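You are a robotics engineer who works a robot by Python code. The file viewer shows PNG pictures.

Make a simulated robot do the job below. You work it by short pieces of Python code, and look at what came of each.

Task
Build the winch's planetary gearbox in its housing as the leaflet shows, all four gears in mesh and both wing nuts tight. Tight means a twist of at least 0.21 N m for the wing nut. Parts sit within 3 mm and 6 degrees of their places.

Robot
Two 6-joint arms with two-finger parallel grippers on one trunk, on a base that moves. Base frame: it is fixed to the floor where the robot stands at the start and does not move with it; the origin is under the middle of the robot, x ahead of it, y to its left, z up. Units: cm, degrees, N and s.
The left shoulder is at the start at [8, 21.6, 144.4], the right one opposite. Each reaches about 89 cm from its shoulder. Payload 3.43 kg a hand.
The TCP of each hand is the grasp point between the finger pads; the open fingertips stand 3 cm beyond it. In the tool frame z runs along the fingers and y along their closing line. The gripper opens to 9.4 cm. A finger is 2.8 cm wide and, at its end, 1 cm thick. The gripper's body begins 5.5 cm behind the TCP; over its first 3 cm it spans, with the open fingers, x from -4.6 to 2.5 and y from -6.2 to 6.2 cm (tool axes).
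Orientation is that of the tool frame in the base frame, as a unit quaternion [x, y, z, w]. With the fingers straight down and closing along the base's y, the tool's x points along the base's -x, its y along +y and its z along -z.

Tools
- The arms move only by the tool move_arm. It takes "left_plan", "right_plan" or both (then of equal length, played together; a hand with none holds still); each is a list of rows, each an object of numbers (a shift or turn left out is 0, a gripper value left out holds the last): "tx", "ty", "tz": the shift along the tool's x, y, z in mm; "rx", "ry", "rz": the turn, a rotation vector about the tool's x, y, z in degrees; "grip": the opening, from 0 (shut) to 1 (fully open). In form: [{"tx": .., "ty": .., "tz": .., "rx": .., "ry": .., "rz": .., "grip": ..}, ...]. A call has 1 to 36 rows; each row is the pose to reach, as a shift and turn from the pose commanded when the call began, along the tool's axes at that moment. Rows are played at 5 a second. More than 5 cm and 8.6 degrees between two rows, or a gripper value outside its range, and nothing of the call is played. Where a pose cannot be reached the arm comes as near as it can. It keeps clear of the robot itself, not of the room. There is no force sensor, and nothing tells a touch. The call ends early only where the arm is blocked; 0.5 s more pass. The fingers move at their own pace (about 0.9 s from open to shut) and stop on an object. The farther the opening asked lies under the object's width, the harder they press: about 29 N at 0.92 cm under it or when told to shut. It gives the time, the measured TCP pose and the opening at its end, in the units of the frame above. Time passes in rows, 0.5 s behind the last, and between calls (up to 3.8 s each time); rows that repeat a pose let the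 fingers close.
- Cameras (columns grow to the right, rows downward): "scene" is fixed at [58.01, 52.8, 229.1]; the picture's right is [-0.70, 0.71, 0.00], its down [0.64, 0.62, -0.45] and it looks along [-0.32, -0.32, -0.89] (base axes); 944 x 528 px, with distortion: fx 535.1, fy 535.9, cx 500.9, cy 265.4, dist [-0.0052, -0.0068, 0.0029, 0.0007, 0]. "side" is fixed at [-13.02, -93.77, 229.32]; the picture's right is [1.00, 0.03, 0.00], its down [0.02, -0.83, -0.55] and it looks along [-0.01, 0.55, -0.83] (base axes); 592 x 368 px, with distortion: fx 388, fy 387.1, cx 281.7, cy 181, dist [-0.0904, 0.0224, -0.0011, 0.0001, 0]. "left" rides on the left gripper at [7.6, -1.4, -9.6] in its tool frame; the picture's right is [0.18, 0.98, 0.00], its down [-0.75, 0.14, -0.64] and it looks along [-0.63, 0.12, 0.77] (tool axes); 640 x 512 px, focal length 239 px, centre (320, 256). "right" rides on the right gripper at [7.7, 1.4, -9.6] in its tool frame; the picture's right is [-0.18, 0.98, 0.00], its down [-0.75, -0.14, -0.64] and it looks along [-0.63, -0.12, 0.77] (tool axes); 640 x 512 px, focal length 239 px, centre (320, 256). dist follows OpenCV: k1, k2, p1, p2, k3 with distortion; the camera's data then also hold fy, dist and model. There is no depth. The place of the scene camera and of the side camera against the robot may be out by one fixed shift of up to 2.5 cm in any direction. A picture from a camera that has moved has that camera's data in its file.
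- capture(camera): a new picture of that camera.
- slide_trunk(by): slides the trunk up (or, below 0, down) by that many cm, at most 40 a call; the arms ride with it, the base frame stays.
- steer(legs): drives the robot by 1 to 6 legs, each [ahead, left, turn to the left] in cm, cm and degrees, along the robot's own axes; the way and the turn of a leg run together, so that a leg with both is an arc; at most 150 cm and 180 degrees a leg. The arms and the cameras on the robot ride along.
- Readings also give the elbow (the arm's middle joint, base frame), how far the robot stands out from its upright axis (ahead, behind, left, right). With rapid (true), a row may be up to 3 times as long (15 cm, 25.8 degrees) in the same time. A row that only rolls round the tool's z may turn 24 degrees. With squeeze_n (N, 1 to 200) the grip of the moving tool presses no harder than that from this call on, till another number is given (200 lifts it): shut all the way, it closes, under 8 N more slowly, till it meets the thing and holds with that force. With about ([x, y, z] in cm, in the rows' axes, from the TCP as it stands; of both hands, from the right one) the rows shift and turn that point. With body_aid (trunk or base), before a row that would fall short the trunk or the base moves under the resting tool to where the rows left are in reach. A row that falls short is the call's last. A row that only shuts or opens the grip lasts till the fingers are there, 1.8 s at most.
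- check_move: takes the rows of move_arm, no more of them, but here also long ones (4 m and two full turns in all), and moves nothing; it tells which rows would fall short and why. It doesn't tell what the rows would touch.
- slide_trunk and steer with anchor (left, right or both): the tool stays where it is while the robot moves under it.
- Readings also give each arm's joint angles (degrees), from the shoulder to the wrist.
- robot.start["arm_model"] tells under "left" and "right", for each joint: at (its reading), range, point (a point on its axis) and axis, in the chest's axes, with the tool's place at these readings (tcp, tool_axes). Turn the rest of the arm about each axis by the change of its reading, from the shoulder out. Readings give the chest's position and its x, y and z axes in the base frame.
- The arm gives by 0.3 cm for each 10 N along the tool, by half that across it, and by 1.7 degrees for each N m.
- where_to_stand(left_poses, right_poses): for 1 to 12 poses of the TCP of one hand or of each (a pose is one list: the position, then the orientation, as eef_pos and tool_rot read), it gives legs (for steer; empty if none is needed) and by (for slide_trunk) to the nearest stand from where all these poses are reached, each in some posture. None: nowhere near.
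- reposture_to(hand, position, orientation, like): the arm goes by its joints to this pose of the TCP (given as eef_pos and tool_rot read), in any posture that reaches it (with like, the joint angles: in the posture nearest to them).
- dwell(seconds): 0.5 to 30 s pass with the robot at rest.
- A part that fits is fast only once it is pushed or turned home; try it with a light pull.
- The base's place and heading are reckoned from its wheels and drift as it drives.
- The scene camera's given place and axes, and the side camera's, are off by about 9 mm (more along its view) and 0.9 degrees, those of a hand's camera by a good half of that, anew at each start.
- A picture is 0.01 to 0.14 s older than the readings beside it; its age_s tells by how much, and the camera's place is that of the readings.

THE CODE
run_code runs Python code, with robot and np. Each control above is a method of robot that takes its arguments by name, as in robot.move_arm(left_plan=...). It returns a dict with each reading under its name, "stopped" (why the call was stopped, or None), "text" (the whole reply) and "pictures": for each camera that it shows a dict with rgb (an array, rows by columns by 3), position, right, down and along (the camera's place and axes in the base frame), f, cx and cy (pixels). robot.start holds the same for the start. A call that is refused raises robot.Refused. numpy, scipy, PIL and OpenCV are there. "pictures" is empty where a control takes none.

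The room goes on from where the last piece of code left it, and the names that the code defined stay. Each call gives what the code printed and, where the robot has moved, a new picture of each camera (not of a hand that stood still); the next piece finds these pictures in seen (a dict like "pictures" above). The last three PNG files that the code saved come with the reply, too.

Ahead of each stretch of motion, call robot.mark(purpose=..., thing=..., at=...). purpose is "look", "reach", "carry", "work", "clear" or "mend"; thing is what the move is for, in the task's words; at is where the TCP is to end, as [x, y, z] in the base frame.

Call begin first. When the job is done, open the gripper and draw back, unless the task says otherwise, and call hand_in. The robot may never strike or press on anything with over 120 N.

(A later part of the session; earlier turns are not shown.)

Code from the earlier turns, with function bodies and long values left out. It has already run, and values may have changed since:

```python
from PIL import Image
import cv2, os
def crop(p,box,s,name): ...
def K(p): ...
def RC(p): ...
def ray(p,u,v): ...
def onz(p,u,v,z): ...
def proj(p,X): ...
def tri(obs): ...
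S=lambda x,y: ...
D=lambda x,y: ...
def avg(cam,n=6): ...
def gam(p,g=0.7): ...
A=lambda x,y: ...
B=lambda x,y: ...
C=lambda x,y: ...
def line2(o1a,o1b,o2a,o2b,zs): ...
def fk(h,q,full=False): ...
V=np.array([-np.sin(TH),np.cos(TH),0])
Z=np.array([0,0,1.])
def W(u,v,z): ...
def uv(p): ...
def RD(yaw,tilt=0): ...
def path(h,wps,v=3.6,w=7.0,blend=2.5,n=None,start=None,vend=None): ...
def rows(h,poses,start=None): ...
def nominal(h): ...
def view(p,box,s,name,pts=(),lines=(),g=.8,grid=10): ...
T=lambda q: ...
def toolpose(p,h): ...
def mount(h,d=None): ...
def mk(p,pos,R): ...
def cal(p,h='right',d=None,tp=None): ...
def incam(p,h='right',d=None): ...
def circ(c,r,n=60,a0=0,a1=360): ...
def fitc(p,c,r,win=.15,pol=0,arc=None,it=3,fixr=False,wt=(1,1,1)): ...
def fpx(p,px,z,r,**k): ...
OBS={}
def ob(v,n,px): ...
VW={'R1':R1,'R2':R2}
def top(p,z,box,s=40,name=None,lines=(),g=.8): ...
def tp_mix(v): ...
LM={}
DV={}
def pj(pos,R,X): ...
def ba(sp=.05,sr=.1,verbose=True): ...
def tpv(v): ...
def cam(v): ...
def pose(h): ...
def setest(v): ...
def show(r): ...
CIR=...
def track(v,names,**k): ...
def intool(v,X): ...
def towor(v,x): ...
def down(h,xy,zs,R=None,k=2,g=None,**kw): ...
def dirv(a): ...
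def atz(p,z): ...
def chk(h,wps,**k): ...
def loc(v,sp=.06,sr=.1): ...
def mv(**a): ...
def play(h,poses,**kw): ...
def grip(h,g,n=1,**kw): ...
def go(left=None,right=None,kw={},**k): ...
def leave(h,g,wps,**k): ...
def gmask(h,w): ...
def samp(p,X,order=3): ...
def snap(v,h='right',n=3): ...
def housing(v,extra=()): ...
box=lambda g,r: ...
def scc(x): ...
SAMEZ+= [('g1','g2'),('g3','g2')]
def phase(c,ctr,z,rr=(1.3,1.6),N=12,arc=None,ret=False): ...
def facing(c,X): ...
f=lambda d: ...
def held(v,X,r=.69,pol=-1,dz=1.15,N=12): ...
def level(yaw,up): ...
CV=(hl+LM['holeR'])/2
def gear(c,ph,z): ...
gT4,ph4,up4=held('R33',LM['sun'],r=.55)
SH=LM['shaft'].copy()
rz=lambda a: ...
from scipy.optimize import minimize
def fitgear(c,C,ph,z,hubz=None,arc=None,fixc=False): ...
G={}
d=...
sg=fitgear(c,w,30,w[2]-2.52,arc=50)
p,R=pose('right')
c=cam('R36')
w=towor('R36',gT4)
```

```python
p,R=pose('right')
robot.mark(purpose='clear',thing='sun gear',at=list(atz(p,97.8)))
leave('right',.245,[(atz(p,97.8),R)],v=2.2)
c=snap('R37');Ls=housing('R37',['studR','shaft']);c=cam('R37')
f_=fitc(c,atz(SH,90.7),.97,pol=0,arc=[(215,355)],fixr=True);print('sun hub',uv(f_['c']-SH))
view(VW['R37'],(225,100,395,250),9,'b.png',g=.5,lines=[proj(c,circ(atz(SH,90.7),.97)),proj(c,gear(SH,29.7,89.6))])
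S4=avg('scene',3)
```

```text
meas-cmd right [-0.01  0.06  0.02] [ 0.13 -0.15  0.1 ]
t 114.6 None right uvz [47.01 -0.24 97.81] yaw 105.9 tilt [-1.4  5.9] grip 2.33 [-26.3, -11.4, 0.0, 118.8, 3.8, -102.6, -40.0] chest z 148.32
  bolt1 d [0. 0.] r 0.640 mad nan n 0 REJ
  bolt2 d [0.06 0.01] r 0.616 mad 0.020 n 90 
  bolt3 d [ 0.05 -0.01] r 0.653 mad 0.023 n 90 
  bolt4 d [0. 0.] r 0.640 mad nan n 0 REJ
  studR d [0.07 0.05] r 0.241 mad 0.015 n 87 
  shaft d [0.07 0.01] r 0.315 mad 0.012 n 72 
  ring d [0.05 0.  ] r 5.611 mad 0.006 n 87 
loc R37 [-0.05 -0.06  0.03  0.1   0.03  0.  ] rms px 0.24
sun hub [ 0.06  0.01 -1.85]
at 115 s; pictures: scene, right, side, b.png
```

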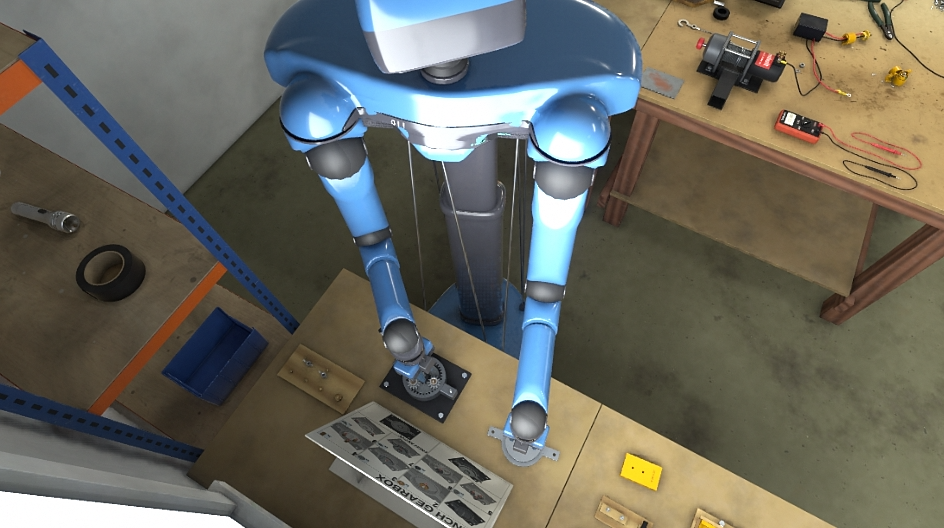

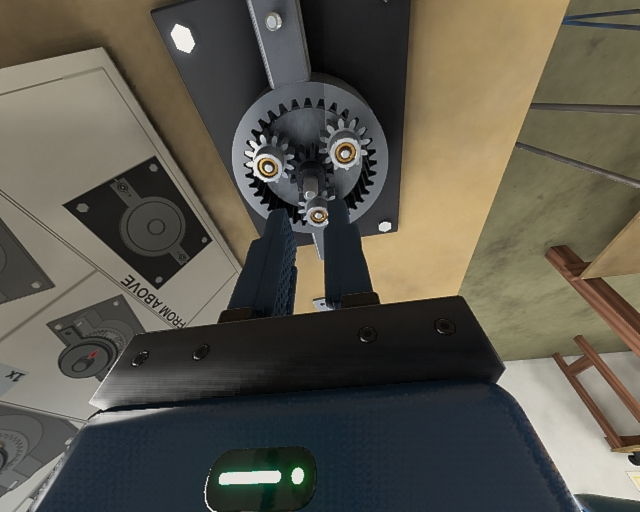

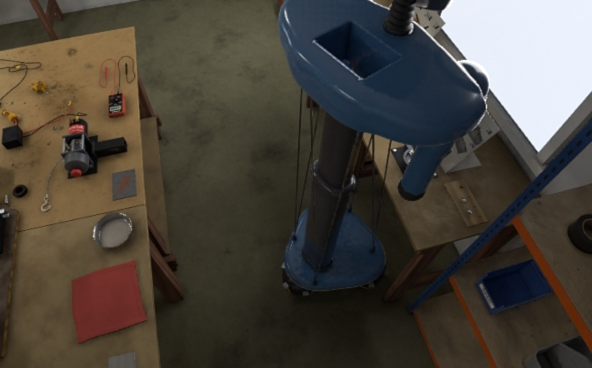

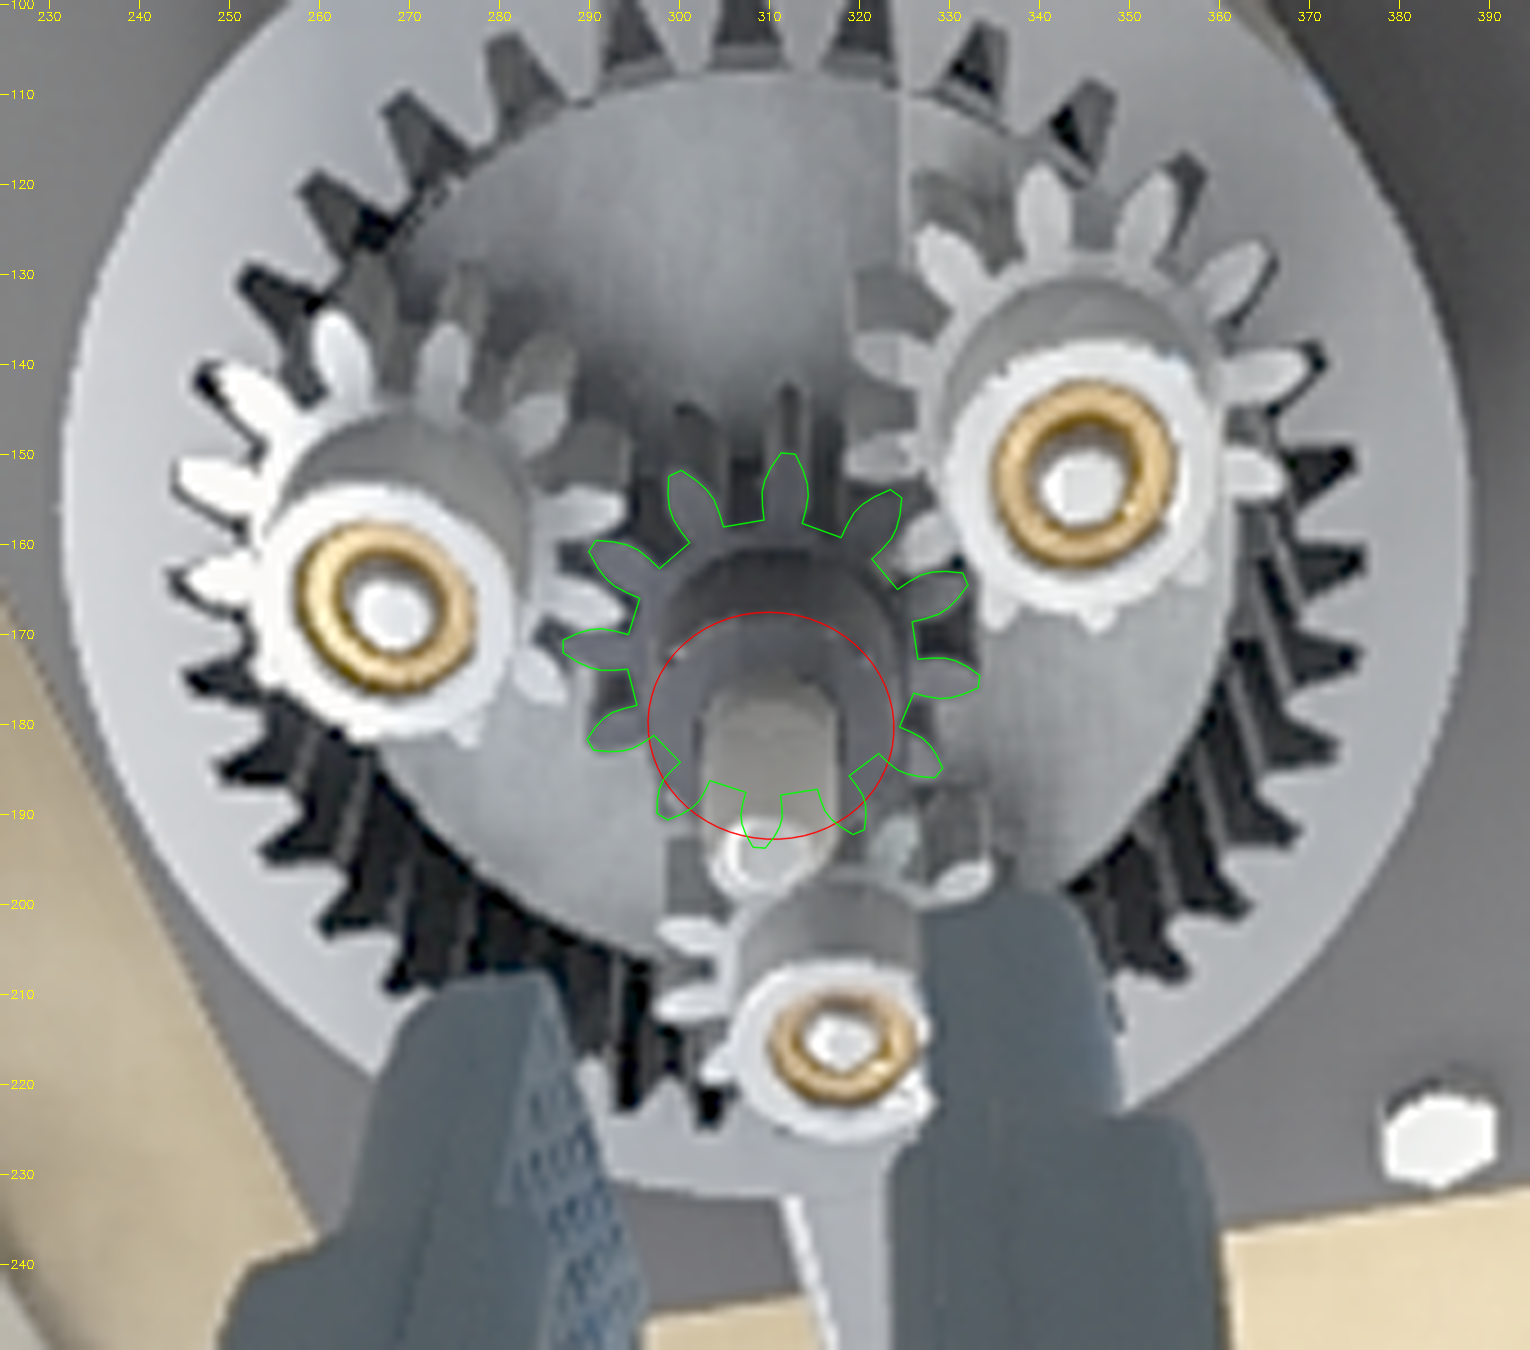

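```python
OBS['studR'].pop('R37');loc('R37')
for a_ in(105.9,225.9,345.9):
    o=[]
    for v in('R30','R31','R34','R37'):
        if a_==345.9 and v in('R30',) or a_==105.9 and v=='R34': continue
        f_=fitc(cam(v),atz(SH+3*dirv(a_),90.55),.45,pol=-1,win=.12,wt=(1,0,-1));o.append((cam(v),*f_['px']))
    X,e=tri(o);print('bushing top',a_,uv(X),e)
def side(c,X,a,s=120):
    xs,zs=np.meshgrid(np.arange(-2.2,2.2,1/s),np.arange(89,86,-1/s));P=atz(X,0)+xs[...,None]*dirv(a)+zs[...,None]*Z
    q=proj(c,P.reshape(-1,3)).reshape(xs.shape+(2,)).astype(np.float32);im=cv2.remap(gam(c,.8),q[...,0],q[...,1],cv2.INTER_CUBIC)
    for z in np.arange(86.5,89,.5): cv2.line(im,(0,int((89-z)*s)),(12,int((89-z)*s)),(255,255,0));cv2.putText(im,str(z),(14,int((89-z)*s)+4),0,.4,(255,255,0))
    for x in np.arange(-2,2.1,.5): cv2.line(im,(int((x+2.2)*s),0),(int((x+2.2)*s),12),(255,255,0));cv2.putText(im,str(x),(int((x+2.2)*s)-10,24),0,.4,(255,255,0))
    return im
print(uv(LM['nutA']),uv(LM['nutB']))
Image.fromarray(np.vstack([np.hstack([top(cam(v),88.2,box(LM[n],2.2),100) for v in vs]) for n,vs in(('nutA',('R3','R13','R17','R21')),('nutB',('R12','R16','R20','R21')))])).save('a.png')
Image.fromarray(np.vstack([np.hstack([side(cam(v),LM[n],a) for v in('R6','R7','R8')]) for n,a in(('nutA',108),('nutB',115))])).save('b.png')
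c=snap('L6','left');view(VW['L6'],(170,80,460,260),6,'c.png')
```

```text
loc R37 [-0.06 -0.02  0.    0.01  0.   -0.03] rms px 0.08
bushing top 105.9 [46.95  2.4  90.65] [0.01, 0.01, 0.01]
bushing top 225.9 [44.28 -2.12 90.61] [0.01, 0.01, 0.02, 0.02]
bushing top 345.9 [49.51 -2.16 90.64] [0.01, 0.03, 0.03]
[ 59.01 -25.11  87.53] [ 58.42 -30.57  87.53]
at 115 s; pictures: a.png, b.png, c.png
```

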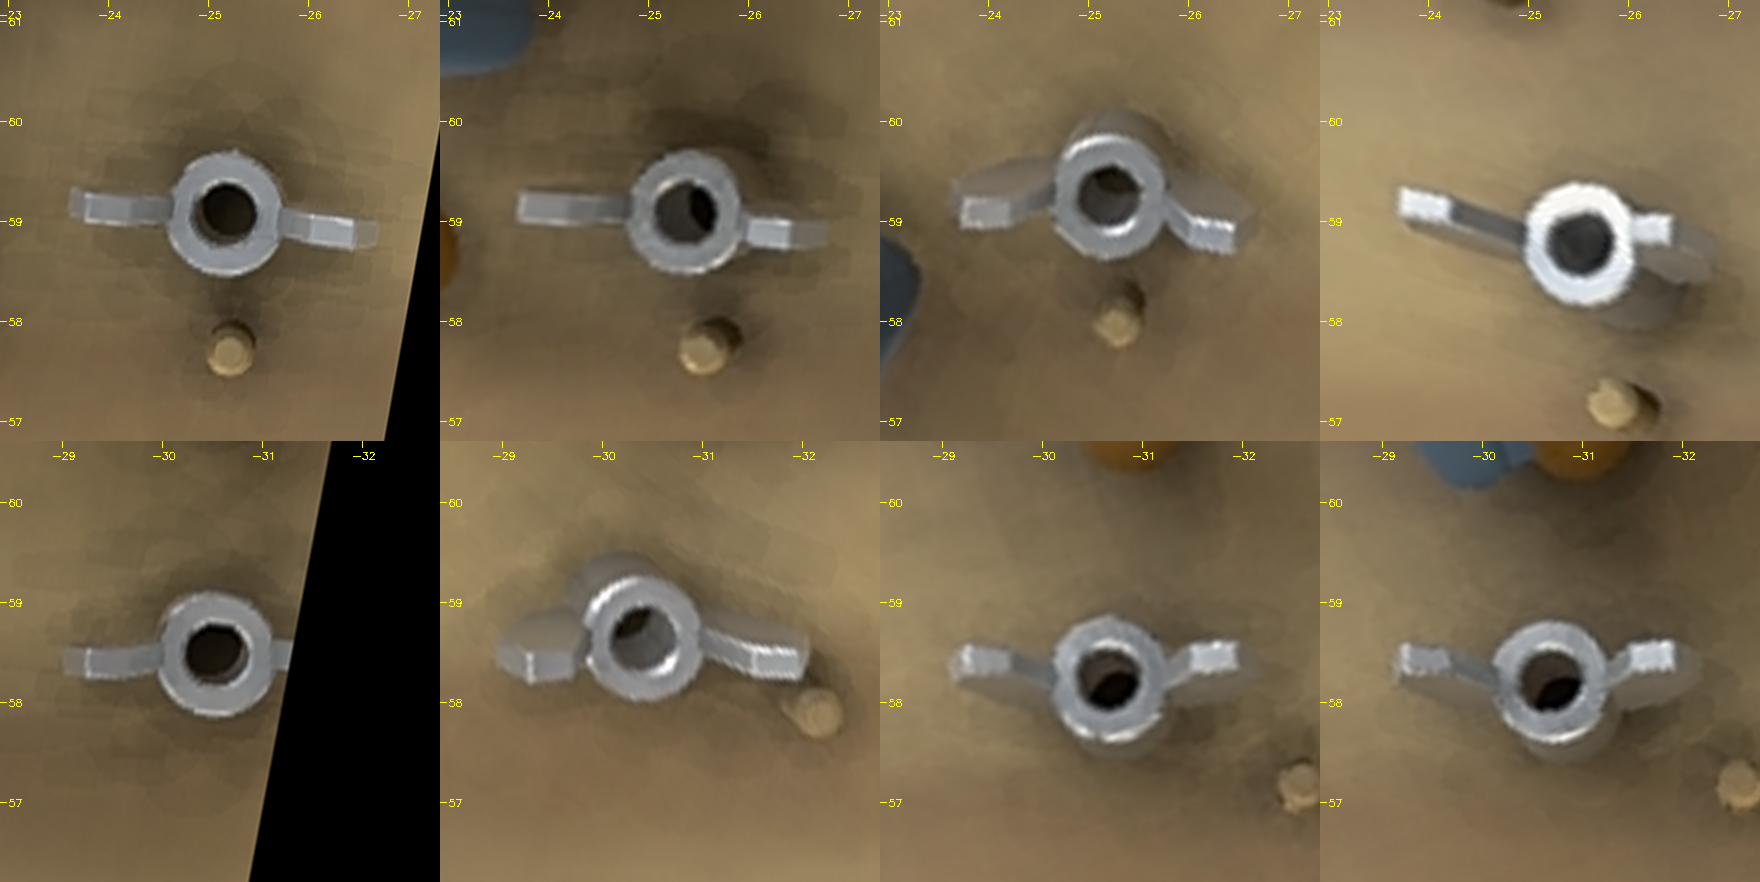

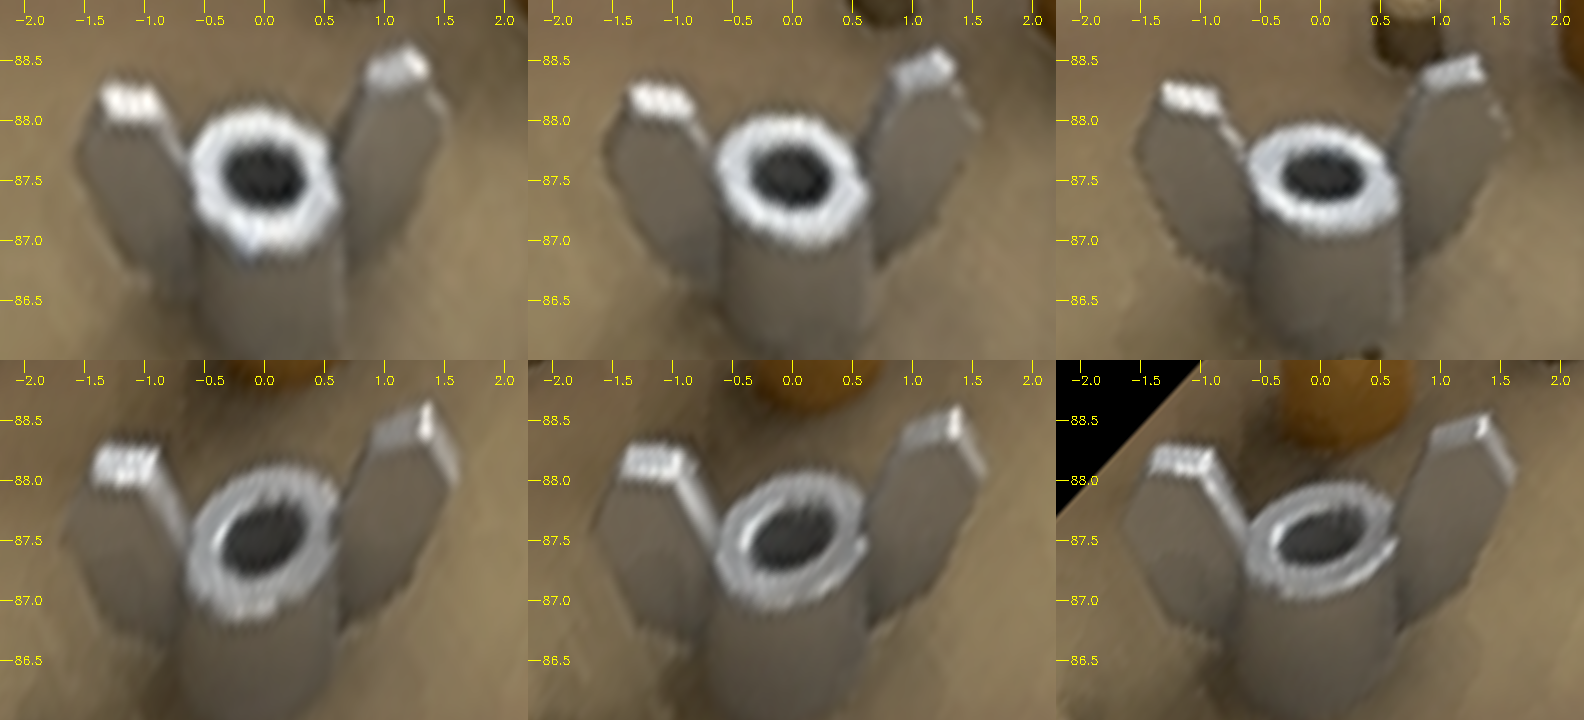

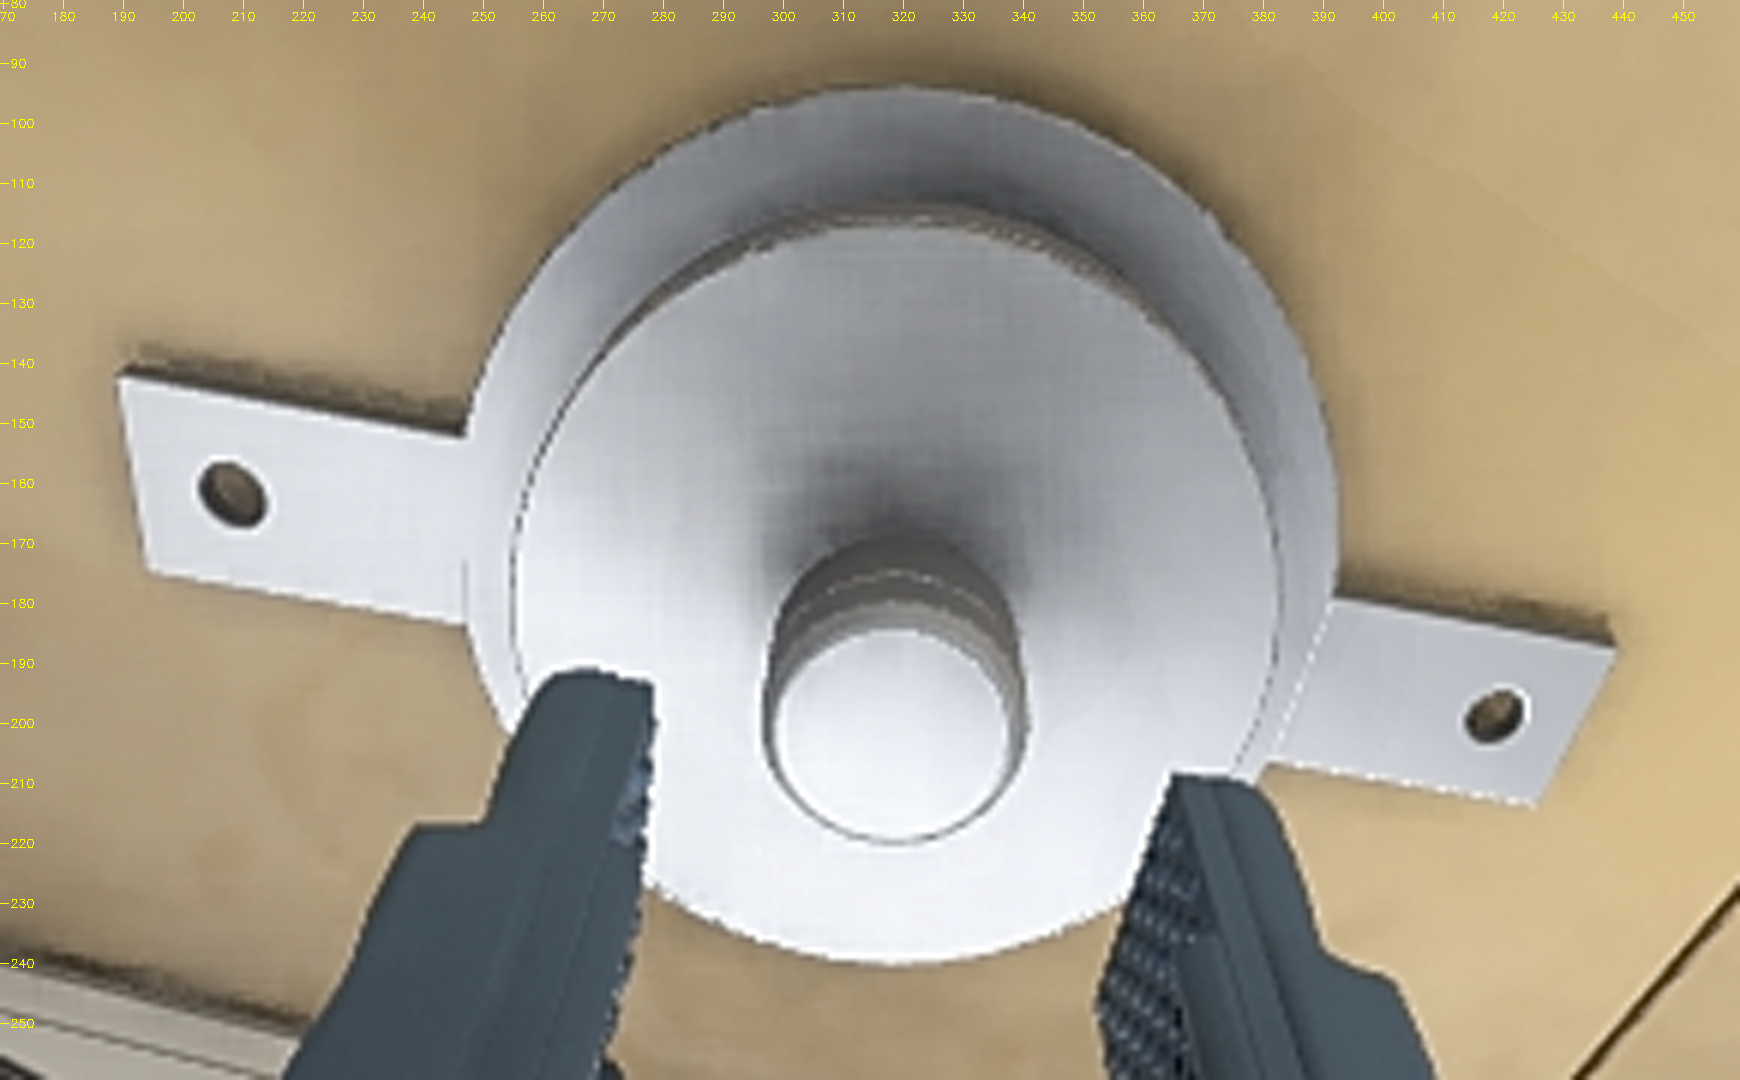

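```python
c=cam('L6');CIR['holeL']=(.4,-1);LM['holeL']=onz(c,418.5,199,86.33);SAMEZ.append(('holeR','holeL'));CIR['knob']=(1.3,1);LM['knob']=atz(CV,89.5)
track('L6',['holeR','holeL','knob'],win=.2);track('R22',['holeL'],win=.3);track('R26',['holeL'],win=.3)
ba(verbose=False);setest('L6');c=cam('L6');print(DV['L6'],{n:uv(LM[n]) for n in('holeR','holeL','knob','studL','studR','shaft')})
CV=(LM['holeR']+LM['holeL'])/2;d=LM['holeL']-LM['holeR'];aC=np.degrees(np.arctan2(d[1],d[0]));d2=LM['studL']-LM['studR'];aS=np.degrees(np.arctan2(d2[1],d2[0]));print(uv(CV),np.linalg.norm(d),aC,np.linalg.norm(d2),aS)
for z in(87.4,87.6,87.8):
    f_=fitc(c,atz(CV,z),4.7,pol=0,win=.2,arc=[(-35,85),(100,130),(280,310)]);print(z,uv(f_['c']-CV),f_['r'])
for z in(89.3,89.5,89.7):
    f_=fitc(c,atz(CV,z),1.3,pol=1,win=.15);print(z,uv(f_['c']-CV),f_['r'])
```

```text
holeR d [-0.07 -0.  ] r 0.397 mad 0.005 n 90 
  holeL d [0.   0.02] r 0.384 mad 0.007 n 90 
  knob d [ 0.12 -0.02] r 1.292 mad 0.013 n 90 
  holeL d [0.12 0.15] r 0.337 mad 0.013 n 88 
  holeL d [0.04 0.18] r 0.353 mad 0.024 n 89 
mount {'right': array([ 0.03,  0.55,  0.11, -0.21,  0.24, -0.03]), 'left': array([-0.18,  0.29,  0.63,  0.24, -0.33,  0.12])}
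[ 0.03  0.02  0.03  0.01 -0.02  0.  ] {'holeR': array([49.98, 21.65, 86.36]), 'holeL': array([47.45, 37.85, 86.36]), 'knob': array([48.87, 29.79, 89.5 ]), 'studL': array([46.93,  7.55, 91.34]), 'studR': array([46.93, -8.85, 91.34]), 'shaft': array([46.93, -0.65, 92.55])}
[48.72 29.75 86.36] 16.39326619524594 114.80074226719252 16.403115478078778 105.88975722188391
87.4 [0.17 0.06 1.04] 4.629967937581882
87.6 [0.09 0.03 1.24] 4.574566582559364
87.8 [-0.   -0.    1.44] 4.519075576456382
89.3 [ 0.02 -0.01  2.94] 1.3910458912567187
89.5 [0.15 0.04 3.14] 1.294899773505482
89.7 [0.05 0.01 3.34] 1.2771935358809376
at 115 s; pictures: none, as the robot has not moved
```

```python
ACT=['left','right'];setest('R37');setest('L6')
Rc=RD(aC-90);gc=atz(CV,91.15)
Rn=RD(100);gn=atz(LM['nutA'],90.68)
Rw=[(W(54,-16,97.5),RD(102,2),.24),(atz(gn,95.8),Rn,.2),(atz(gn,93),Rn,.2)]
robot.mark(purpose='reach',thing='cover',at=list(gc))
go(left=[(gc,Rc,.42)],right=Rw)
grip('left',0,squeeze_n=200)
c=snap('L7','left');track('L7',['holeR','holeL'],win=.25)
hs={n:fitc(c,LM[n],.39,pol=-1,win=.25)['c'] for n in('holeR','holeL')};OBS['holeR'].pop('L7',0);OBS['holeL'].pop('L7',0)
hT={n:intool('L7',X) for n,X in hs.items()};print(hT,np.linalg.norm(hT['holeR']-hT['holeL']))
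c=snap('R38');Ls=track('R38',['nutA','nutB','bolt1','bolt2'],win=.2);loc('R38')
view(VW['R38'],(240,60,400,260),6,'a.png',lines=Ls)
```

```text
meas-cmd left [-0.05  0.11 -0.08] [-0.05  0.11  0.12]
   meas-cmd right [-0.27  0.18 -0.07] [ 0.04 -0.1   0.16]
t 117.6 None left uvz [48.78 29.83 90.98] yaw 25.0 tilt [-0.1 -0. ] grip 3.97 [-2.6, 5.7, 0.0, 89.1, 0.0, -94.9, -10.8] chest z 148.32
t 117.6 None right uvz [ 58.72 -25.    92.96] yaw 100.1 tilt [-0.1 -0.1] grip 1.9 [25.7, -8.3, 0.0, 107.7, -0.2, -99.5, -87.4] chest z 148.32
   meas-cmd left [0.03 0.07 0.08] [-0.05  0.11  0.12]
t 118.6 None left uvz [48.86 29.78 91.14] yaw 25.0 tilt [-0.1 -0. ] grip 2.98 [-2.8, 5.6, 0.0, 89.2, 0.0, -95.0, -10.7] chest z 148.32
t 118.6 None right uvz [ 58.72 -25.    92.97] yaw 100.1 tilt [-0.1 -0.1] grip 1.9 [25.7, -8.3, 0.0, 107.7, -0.2, -99.5, -87.3] chest z 148.32
  holeR d [-0.05  0.05] r 0.400 mad 0.005 n 90 
  holeL d [-0.03  0.04] r 0.385 mad 0.005 n 90 
{'holeR': array([ 0.11, -8.13,  4.76]), 'holeL': array([0.05, 8.24, 4.79])} 16.379667539779707
  nutA d [-0.07  0.09] r 0.347 mad 0.012 n 90 
  nutB d [-0.07  0.07] r 0.334 mad 0.006 n 90 
  bolt1 d [-0.12  0.1 ] r 0.643 mad 0.026 n 86 
  bolt2 d [0. 0.] r 0.640 mad nan n 0 REJ
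loc R38 [ 0.09 -0.05 -0.03 -0.01 -0.01 -0.03] rms px 0.06
at 119 s; pictures: scene, right, left, side, a.png
```

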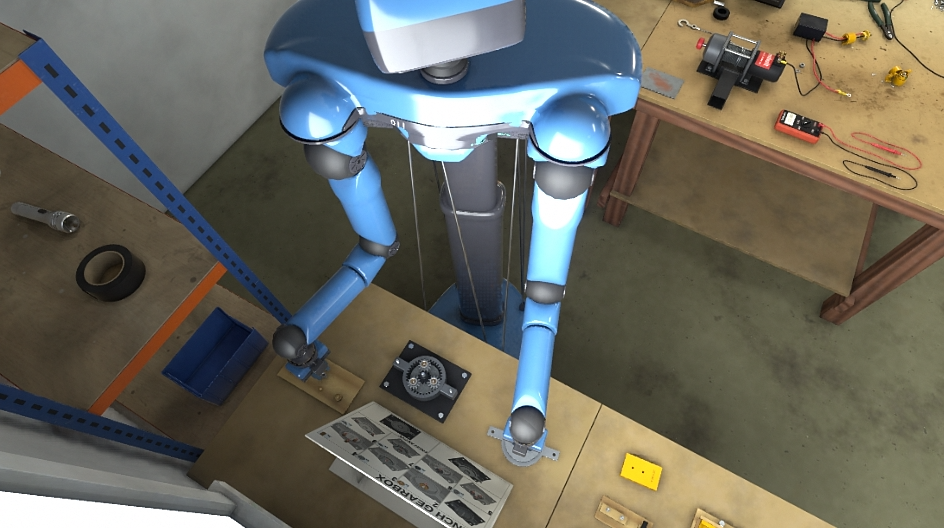

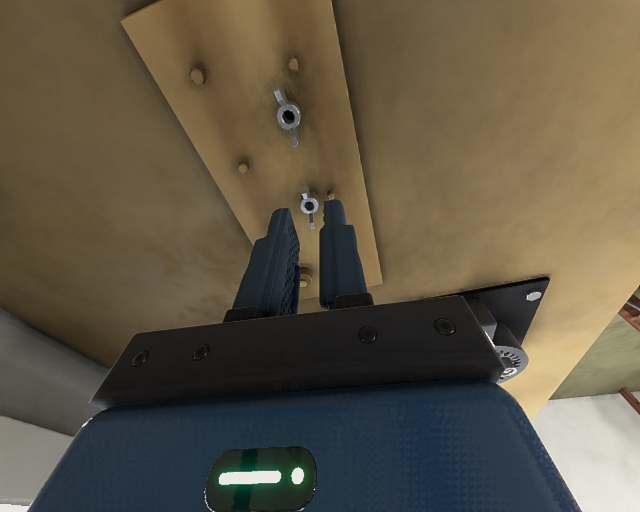

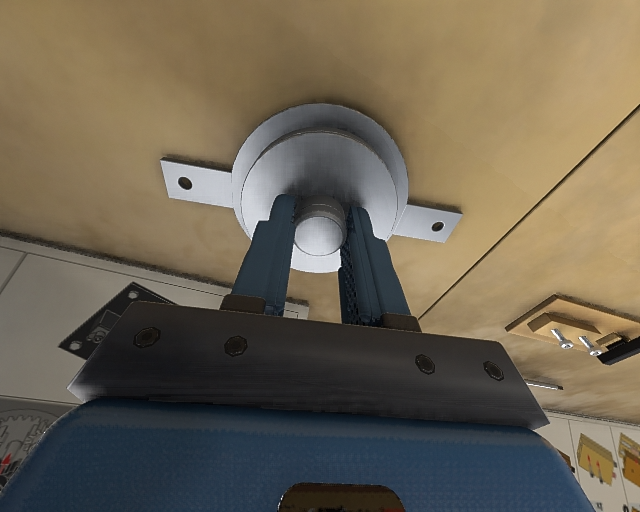

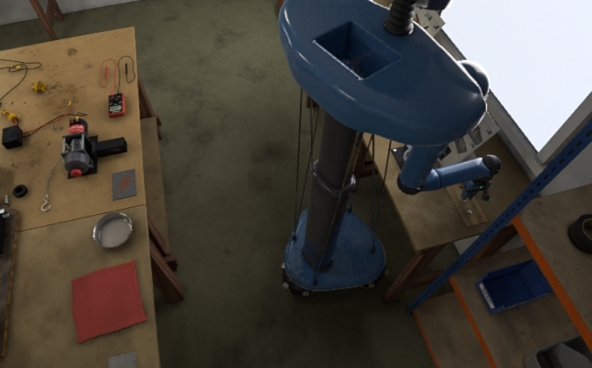

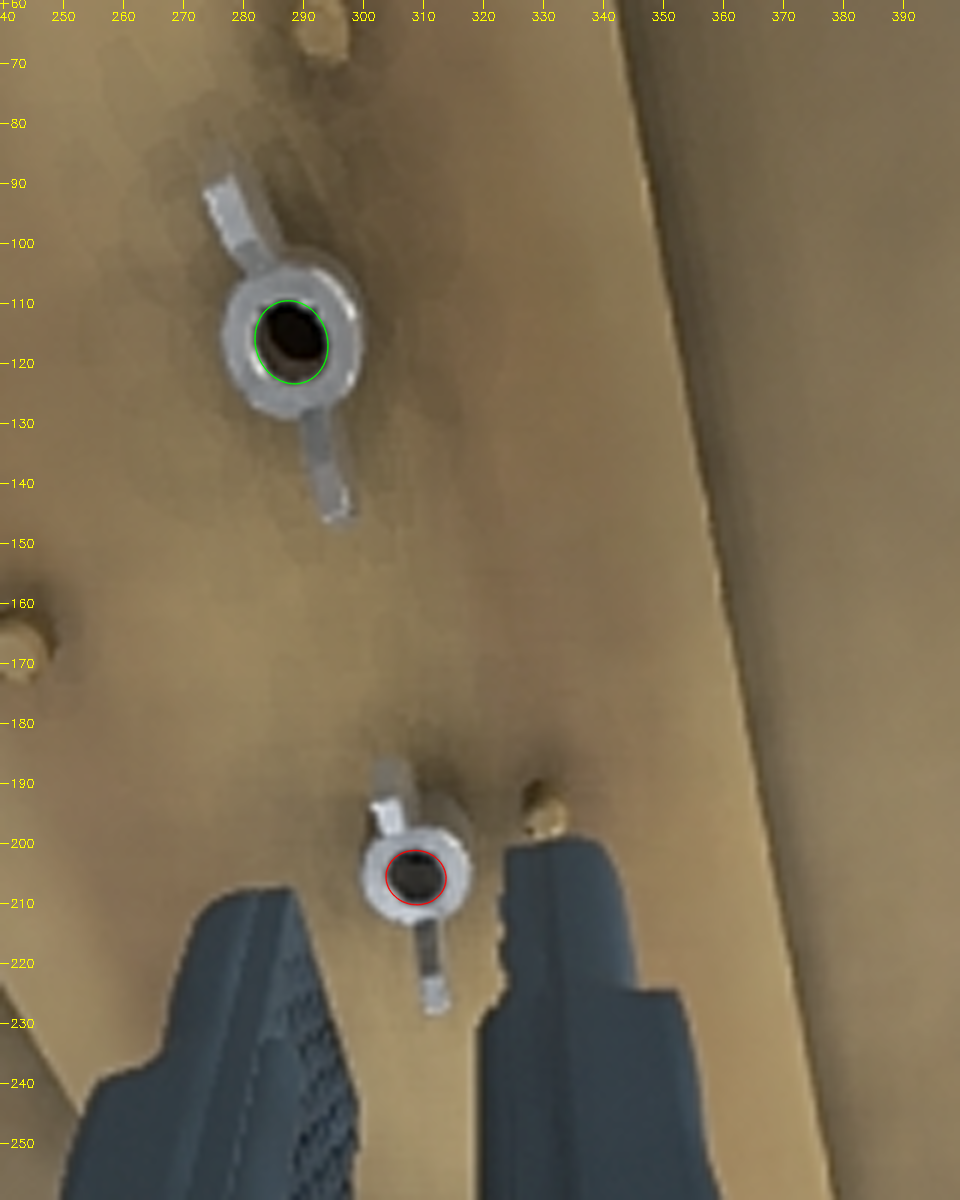

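```python
ACT=['left'];setest('L7');t_,R_=tpv('L7')
cT=(hT['holeR']+hT['holeL'])/2;d=hs['holeL']-hs['holeR'];aC=np.degrees(np.arctan2(d[1],d[0]));Rp=rz(aS-aC)*R_
SM=(LM['studL']+LM['studR'])/2;hov=atz(SM,92.35)-Rp.apply(cT)
robot.mark(purpose='carry',thing='cover',at=list(atz(hov,95)))
go(left=[(atz(t_,98.8),R_),(atz(hov,99.2),Rp),(hov,Rp)],v=3.2,blend=1.6)
c=snap('L8','left');Ls=track('L8',['bolt1','bolt2','bolt3','bolt4'],win=.25);c=loc('L8')
hw={n:fitc(c,towor('L8',hT[n]),.39,pol=-1,win=.15) for n in hT}
for n,s_ in(('holeR','studR'),('holeL','studL')): print(n,intool('L8',hw[n]['c']),hw[n]['r'],uv(hw[n]['c']-LM[s_]))
view(VW['L8'],(140,60,490,280),5,'a.png',lines=[hw[n]['line'] for n in hw]+[proj(c,circ(LM[n],.21)) for n in('studR','studL')]+Ls)
```

```text
meas-cmd left [ 0.11  0.01 -0.04] [-0.02 -0.11  0.33]
t 122.1 None left uvz [47.12 -0.73 97.02] yaw 16.3 tilt [0.1 0. ] grip 2.98 [-48.8, 6.0, 0.0, 99.5, 0.0, -105.3, 26.7] chest z 148.32
  bolt1 d [-0.02  0.14] r 0.619 mad 0.013 n 90 
  bolt2 d [-0.03  0.12] r 0.618 mad 0.018 n 90 
  bolt3 d [-0.01  0.09] r 0.623 mad 0.018 n 90 
  bolt4 d [-0.05  0.09] r 0.637 mad 0.023 n 63 
loc L8 [ 0.04 -0.1   0.04 -0.03  0.    0.02] rms px 0.08
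holeR [ 0.12 -8.12  4.76] 0.3997693463028325 [ 0.07 -0.11  0.97]
holeL [0.04 8.25 4.79] 0.3989098876610269 [ 0.03 -0.15  0.93]
at 122 s; pictures: scene, left, side, a.png
```

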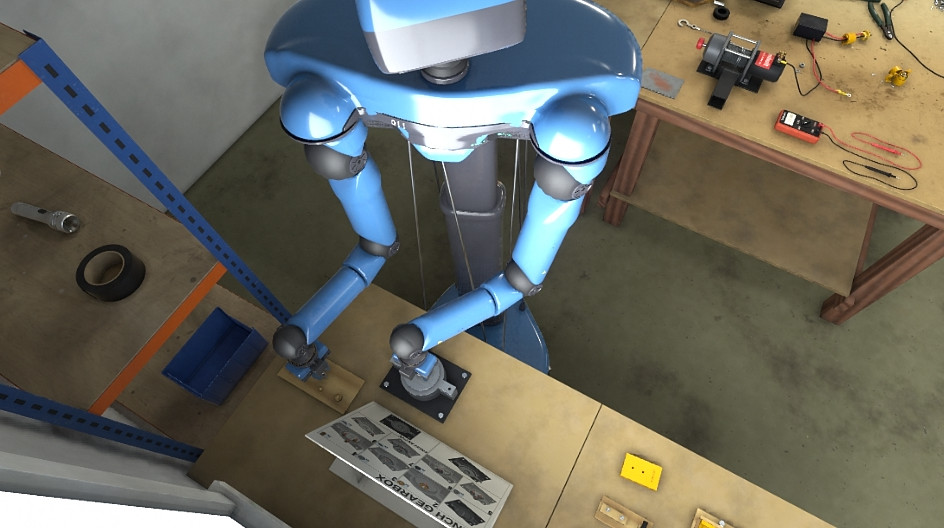

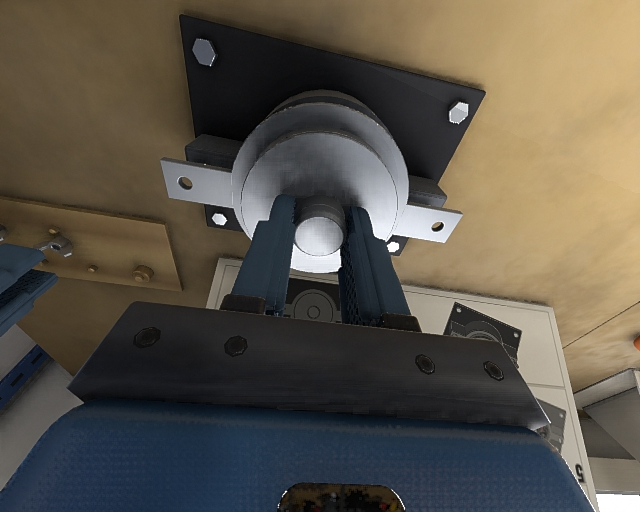

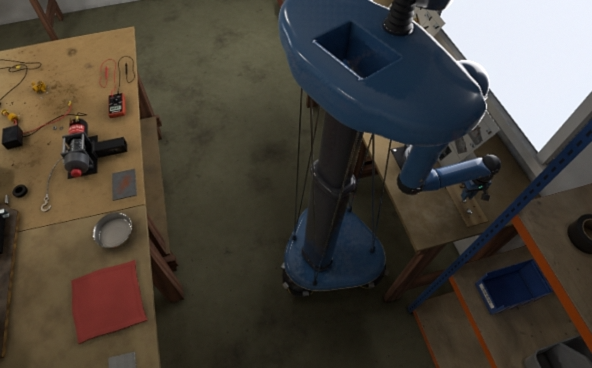

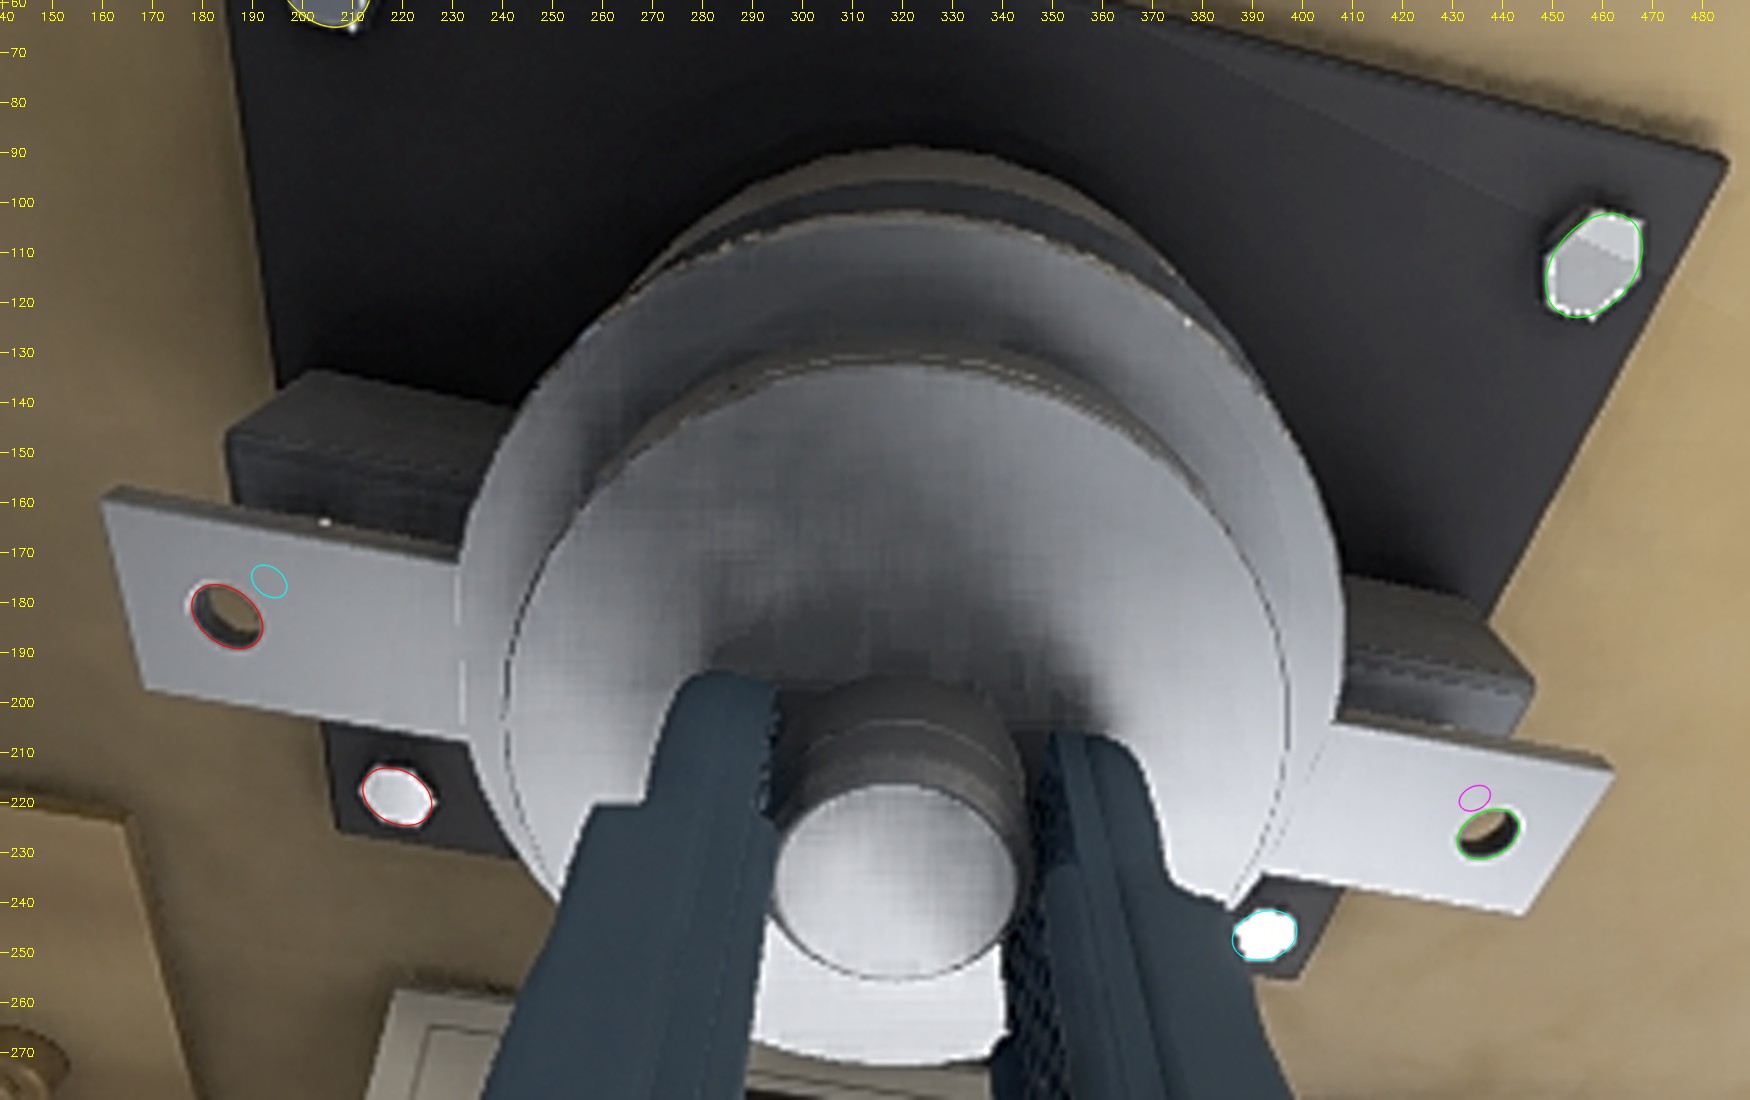

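```python
p,R=pose('left');d=SM-(hw['holeR']['c']+hw['holeL']['c'])/2
down('left',p+d,p[2]-np.array([.1,.25,.45,.65,.9,1.2,1.5,1.8,2.0]),rz(-.14)*R)
c=snap('L9','left');Ls=track('L9',['bolt1','bolt2','bolt3','bolt4'],win=.25)+track('L9',['studR','studL'],win=.12);c=loc('L9')
hw={n:towor('L9',hT[n]) for n in hT}
for n,s_ in(('holeR','studR'),('holeL','studL')): print(n,uv(hw[n]),uv(hw[n]-LM[s_]))
view(VW['L9'],(140,60,490,280),5,'a.png',lines=[proj(c,circ(hw[n],.4)) for n in hw])
```

```text
meas-cmd left [ 0.07 -0.04  0.03] [-0.1  -0.35  0.02]
t 124.1 None left uvz [47.02 -0.64 95.09] yaw 15.9 tilt [ 0.4 -0.1] grip 2.98 [-48.7, 5.2, 0.0, 97.0, -0.1, -101.9, 26.0] chest z 148.32
  bolt1 d [-0.01  0.05] r 0.624 mad 0.015 n 89 
  bolt2 d [-0.01  0.02] r 0.620 mad 0.022 n 90 
  bolt3 d [-0.02 -0.  ] r 0.616 mad 0.017 n 90 
  bolt4 d [-0.06 -0.  ] r 0.632 mad 0.021 n 58 
  studR d [-0.02  0.04] r 0.194 mad 0.006 n 90 
  studL d [-0.07 -0.  ] r 0.209 mad 0.006 n 90 
loc L9 [ 0.03 -0.03  0.04  0.04  0.07 -0.02] rms px 0.13
holeR [46.86 -8.82 90.41] [-0.07  0.03 -0.93]
holeL [46.95  7.56 90.37] [ 0.01  0.   -0.97]
at 124 s; pictures: scene, left, side, a.png
```

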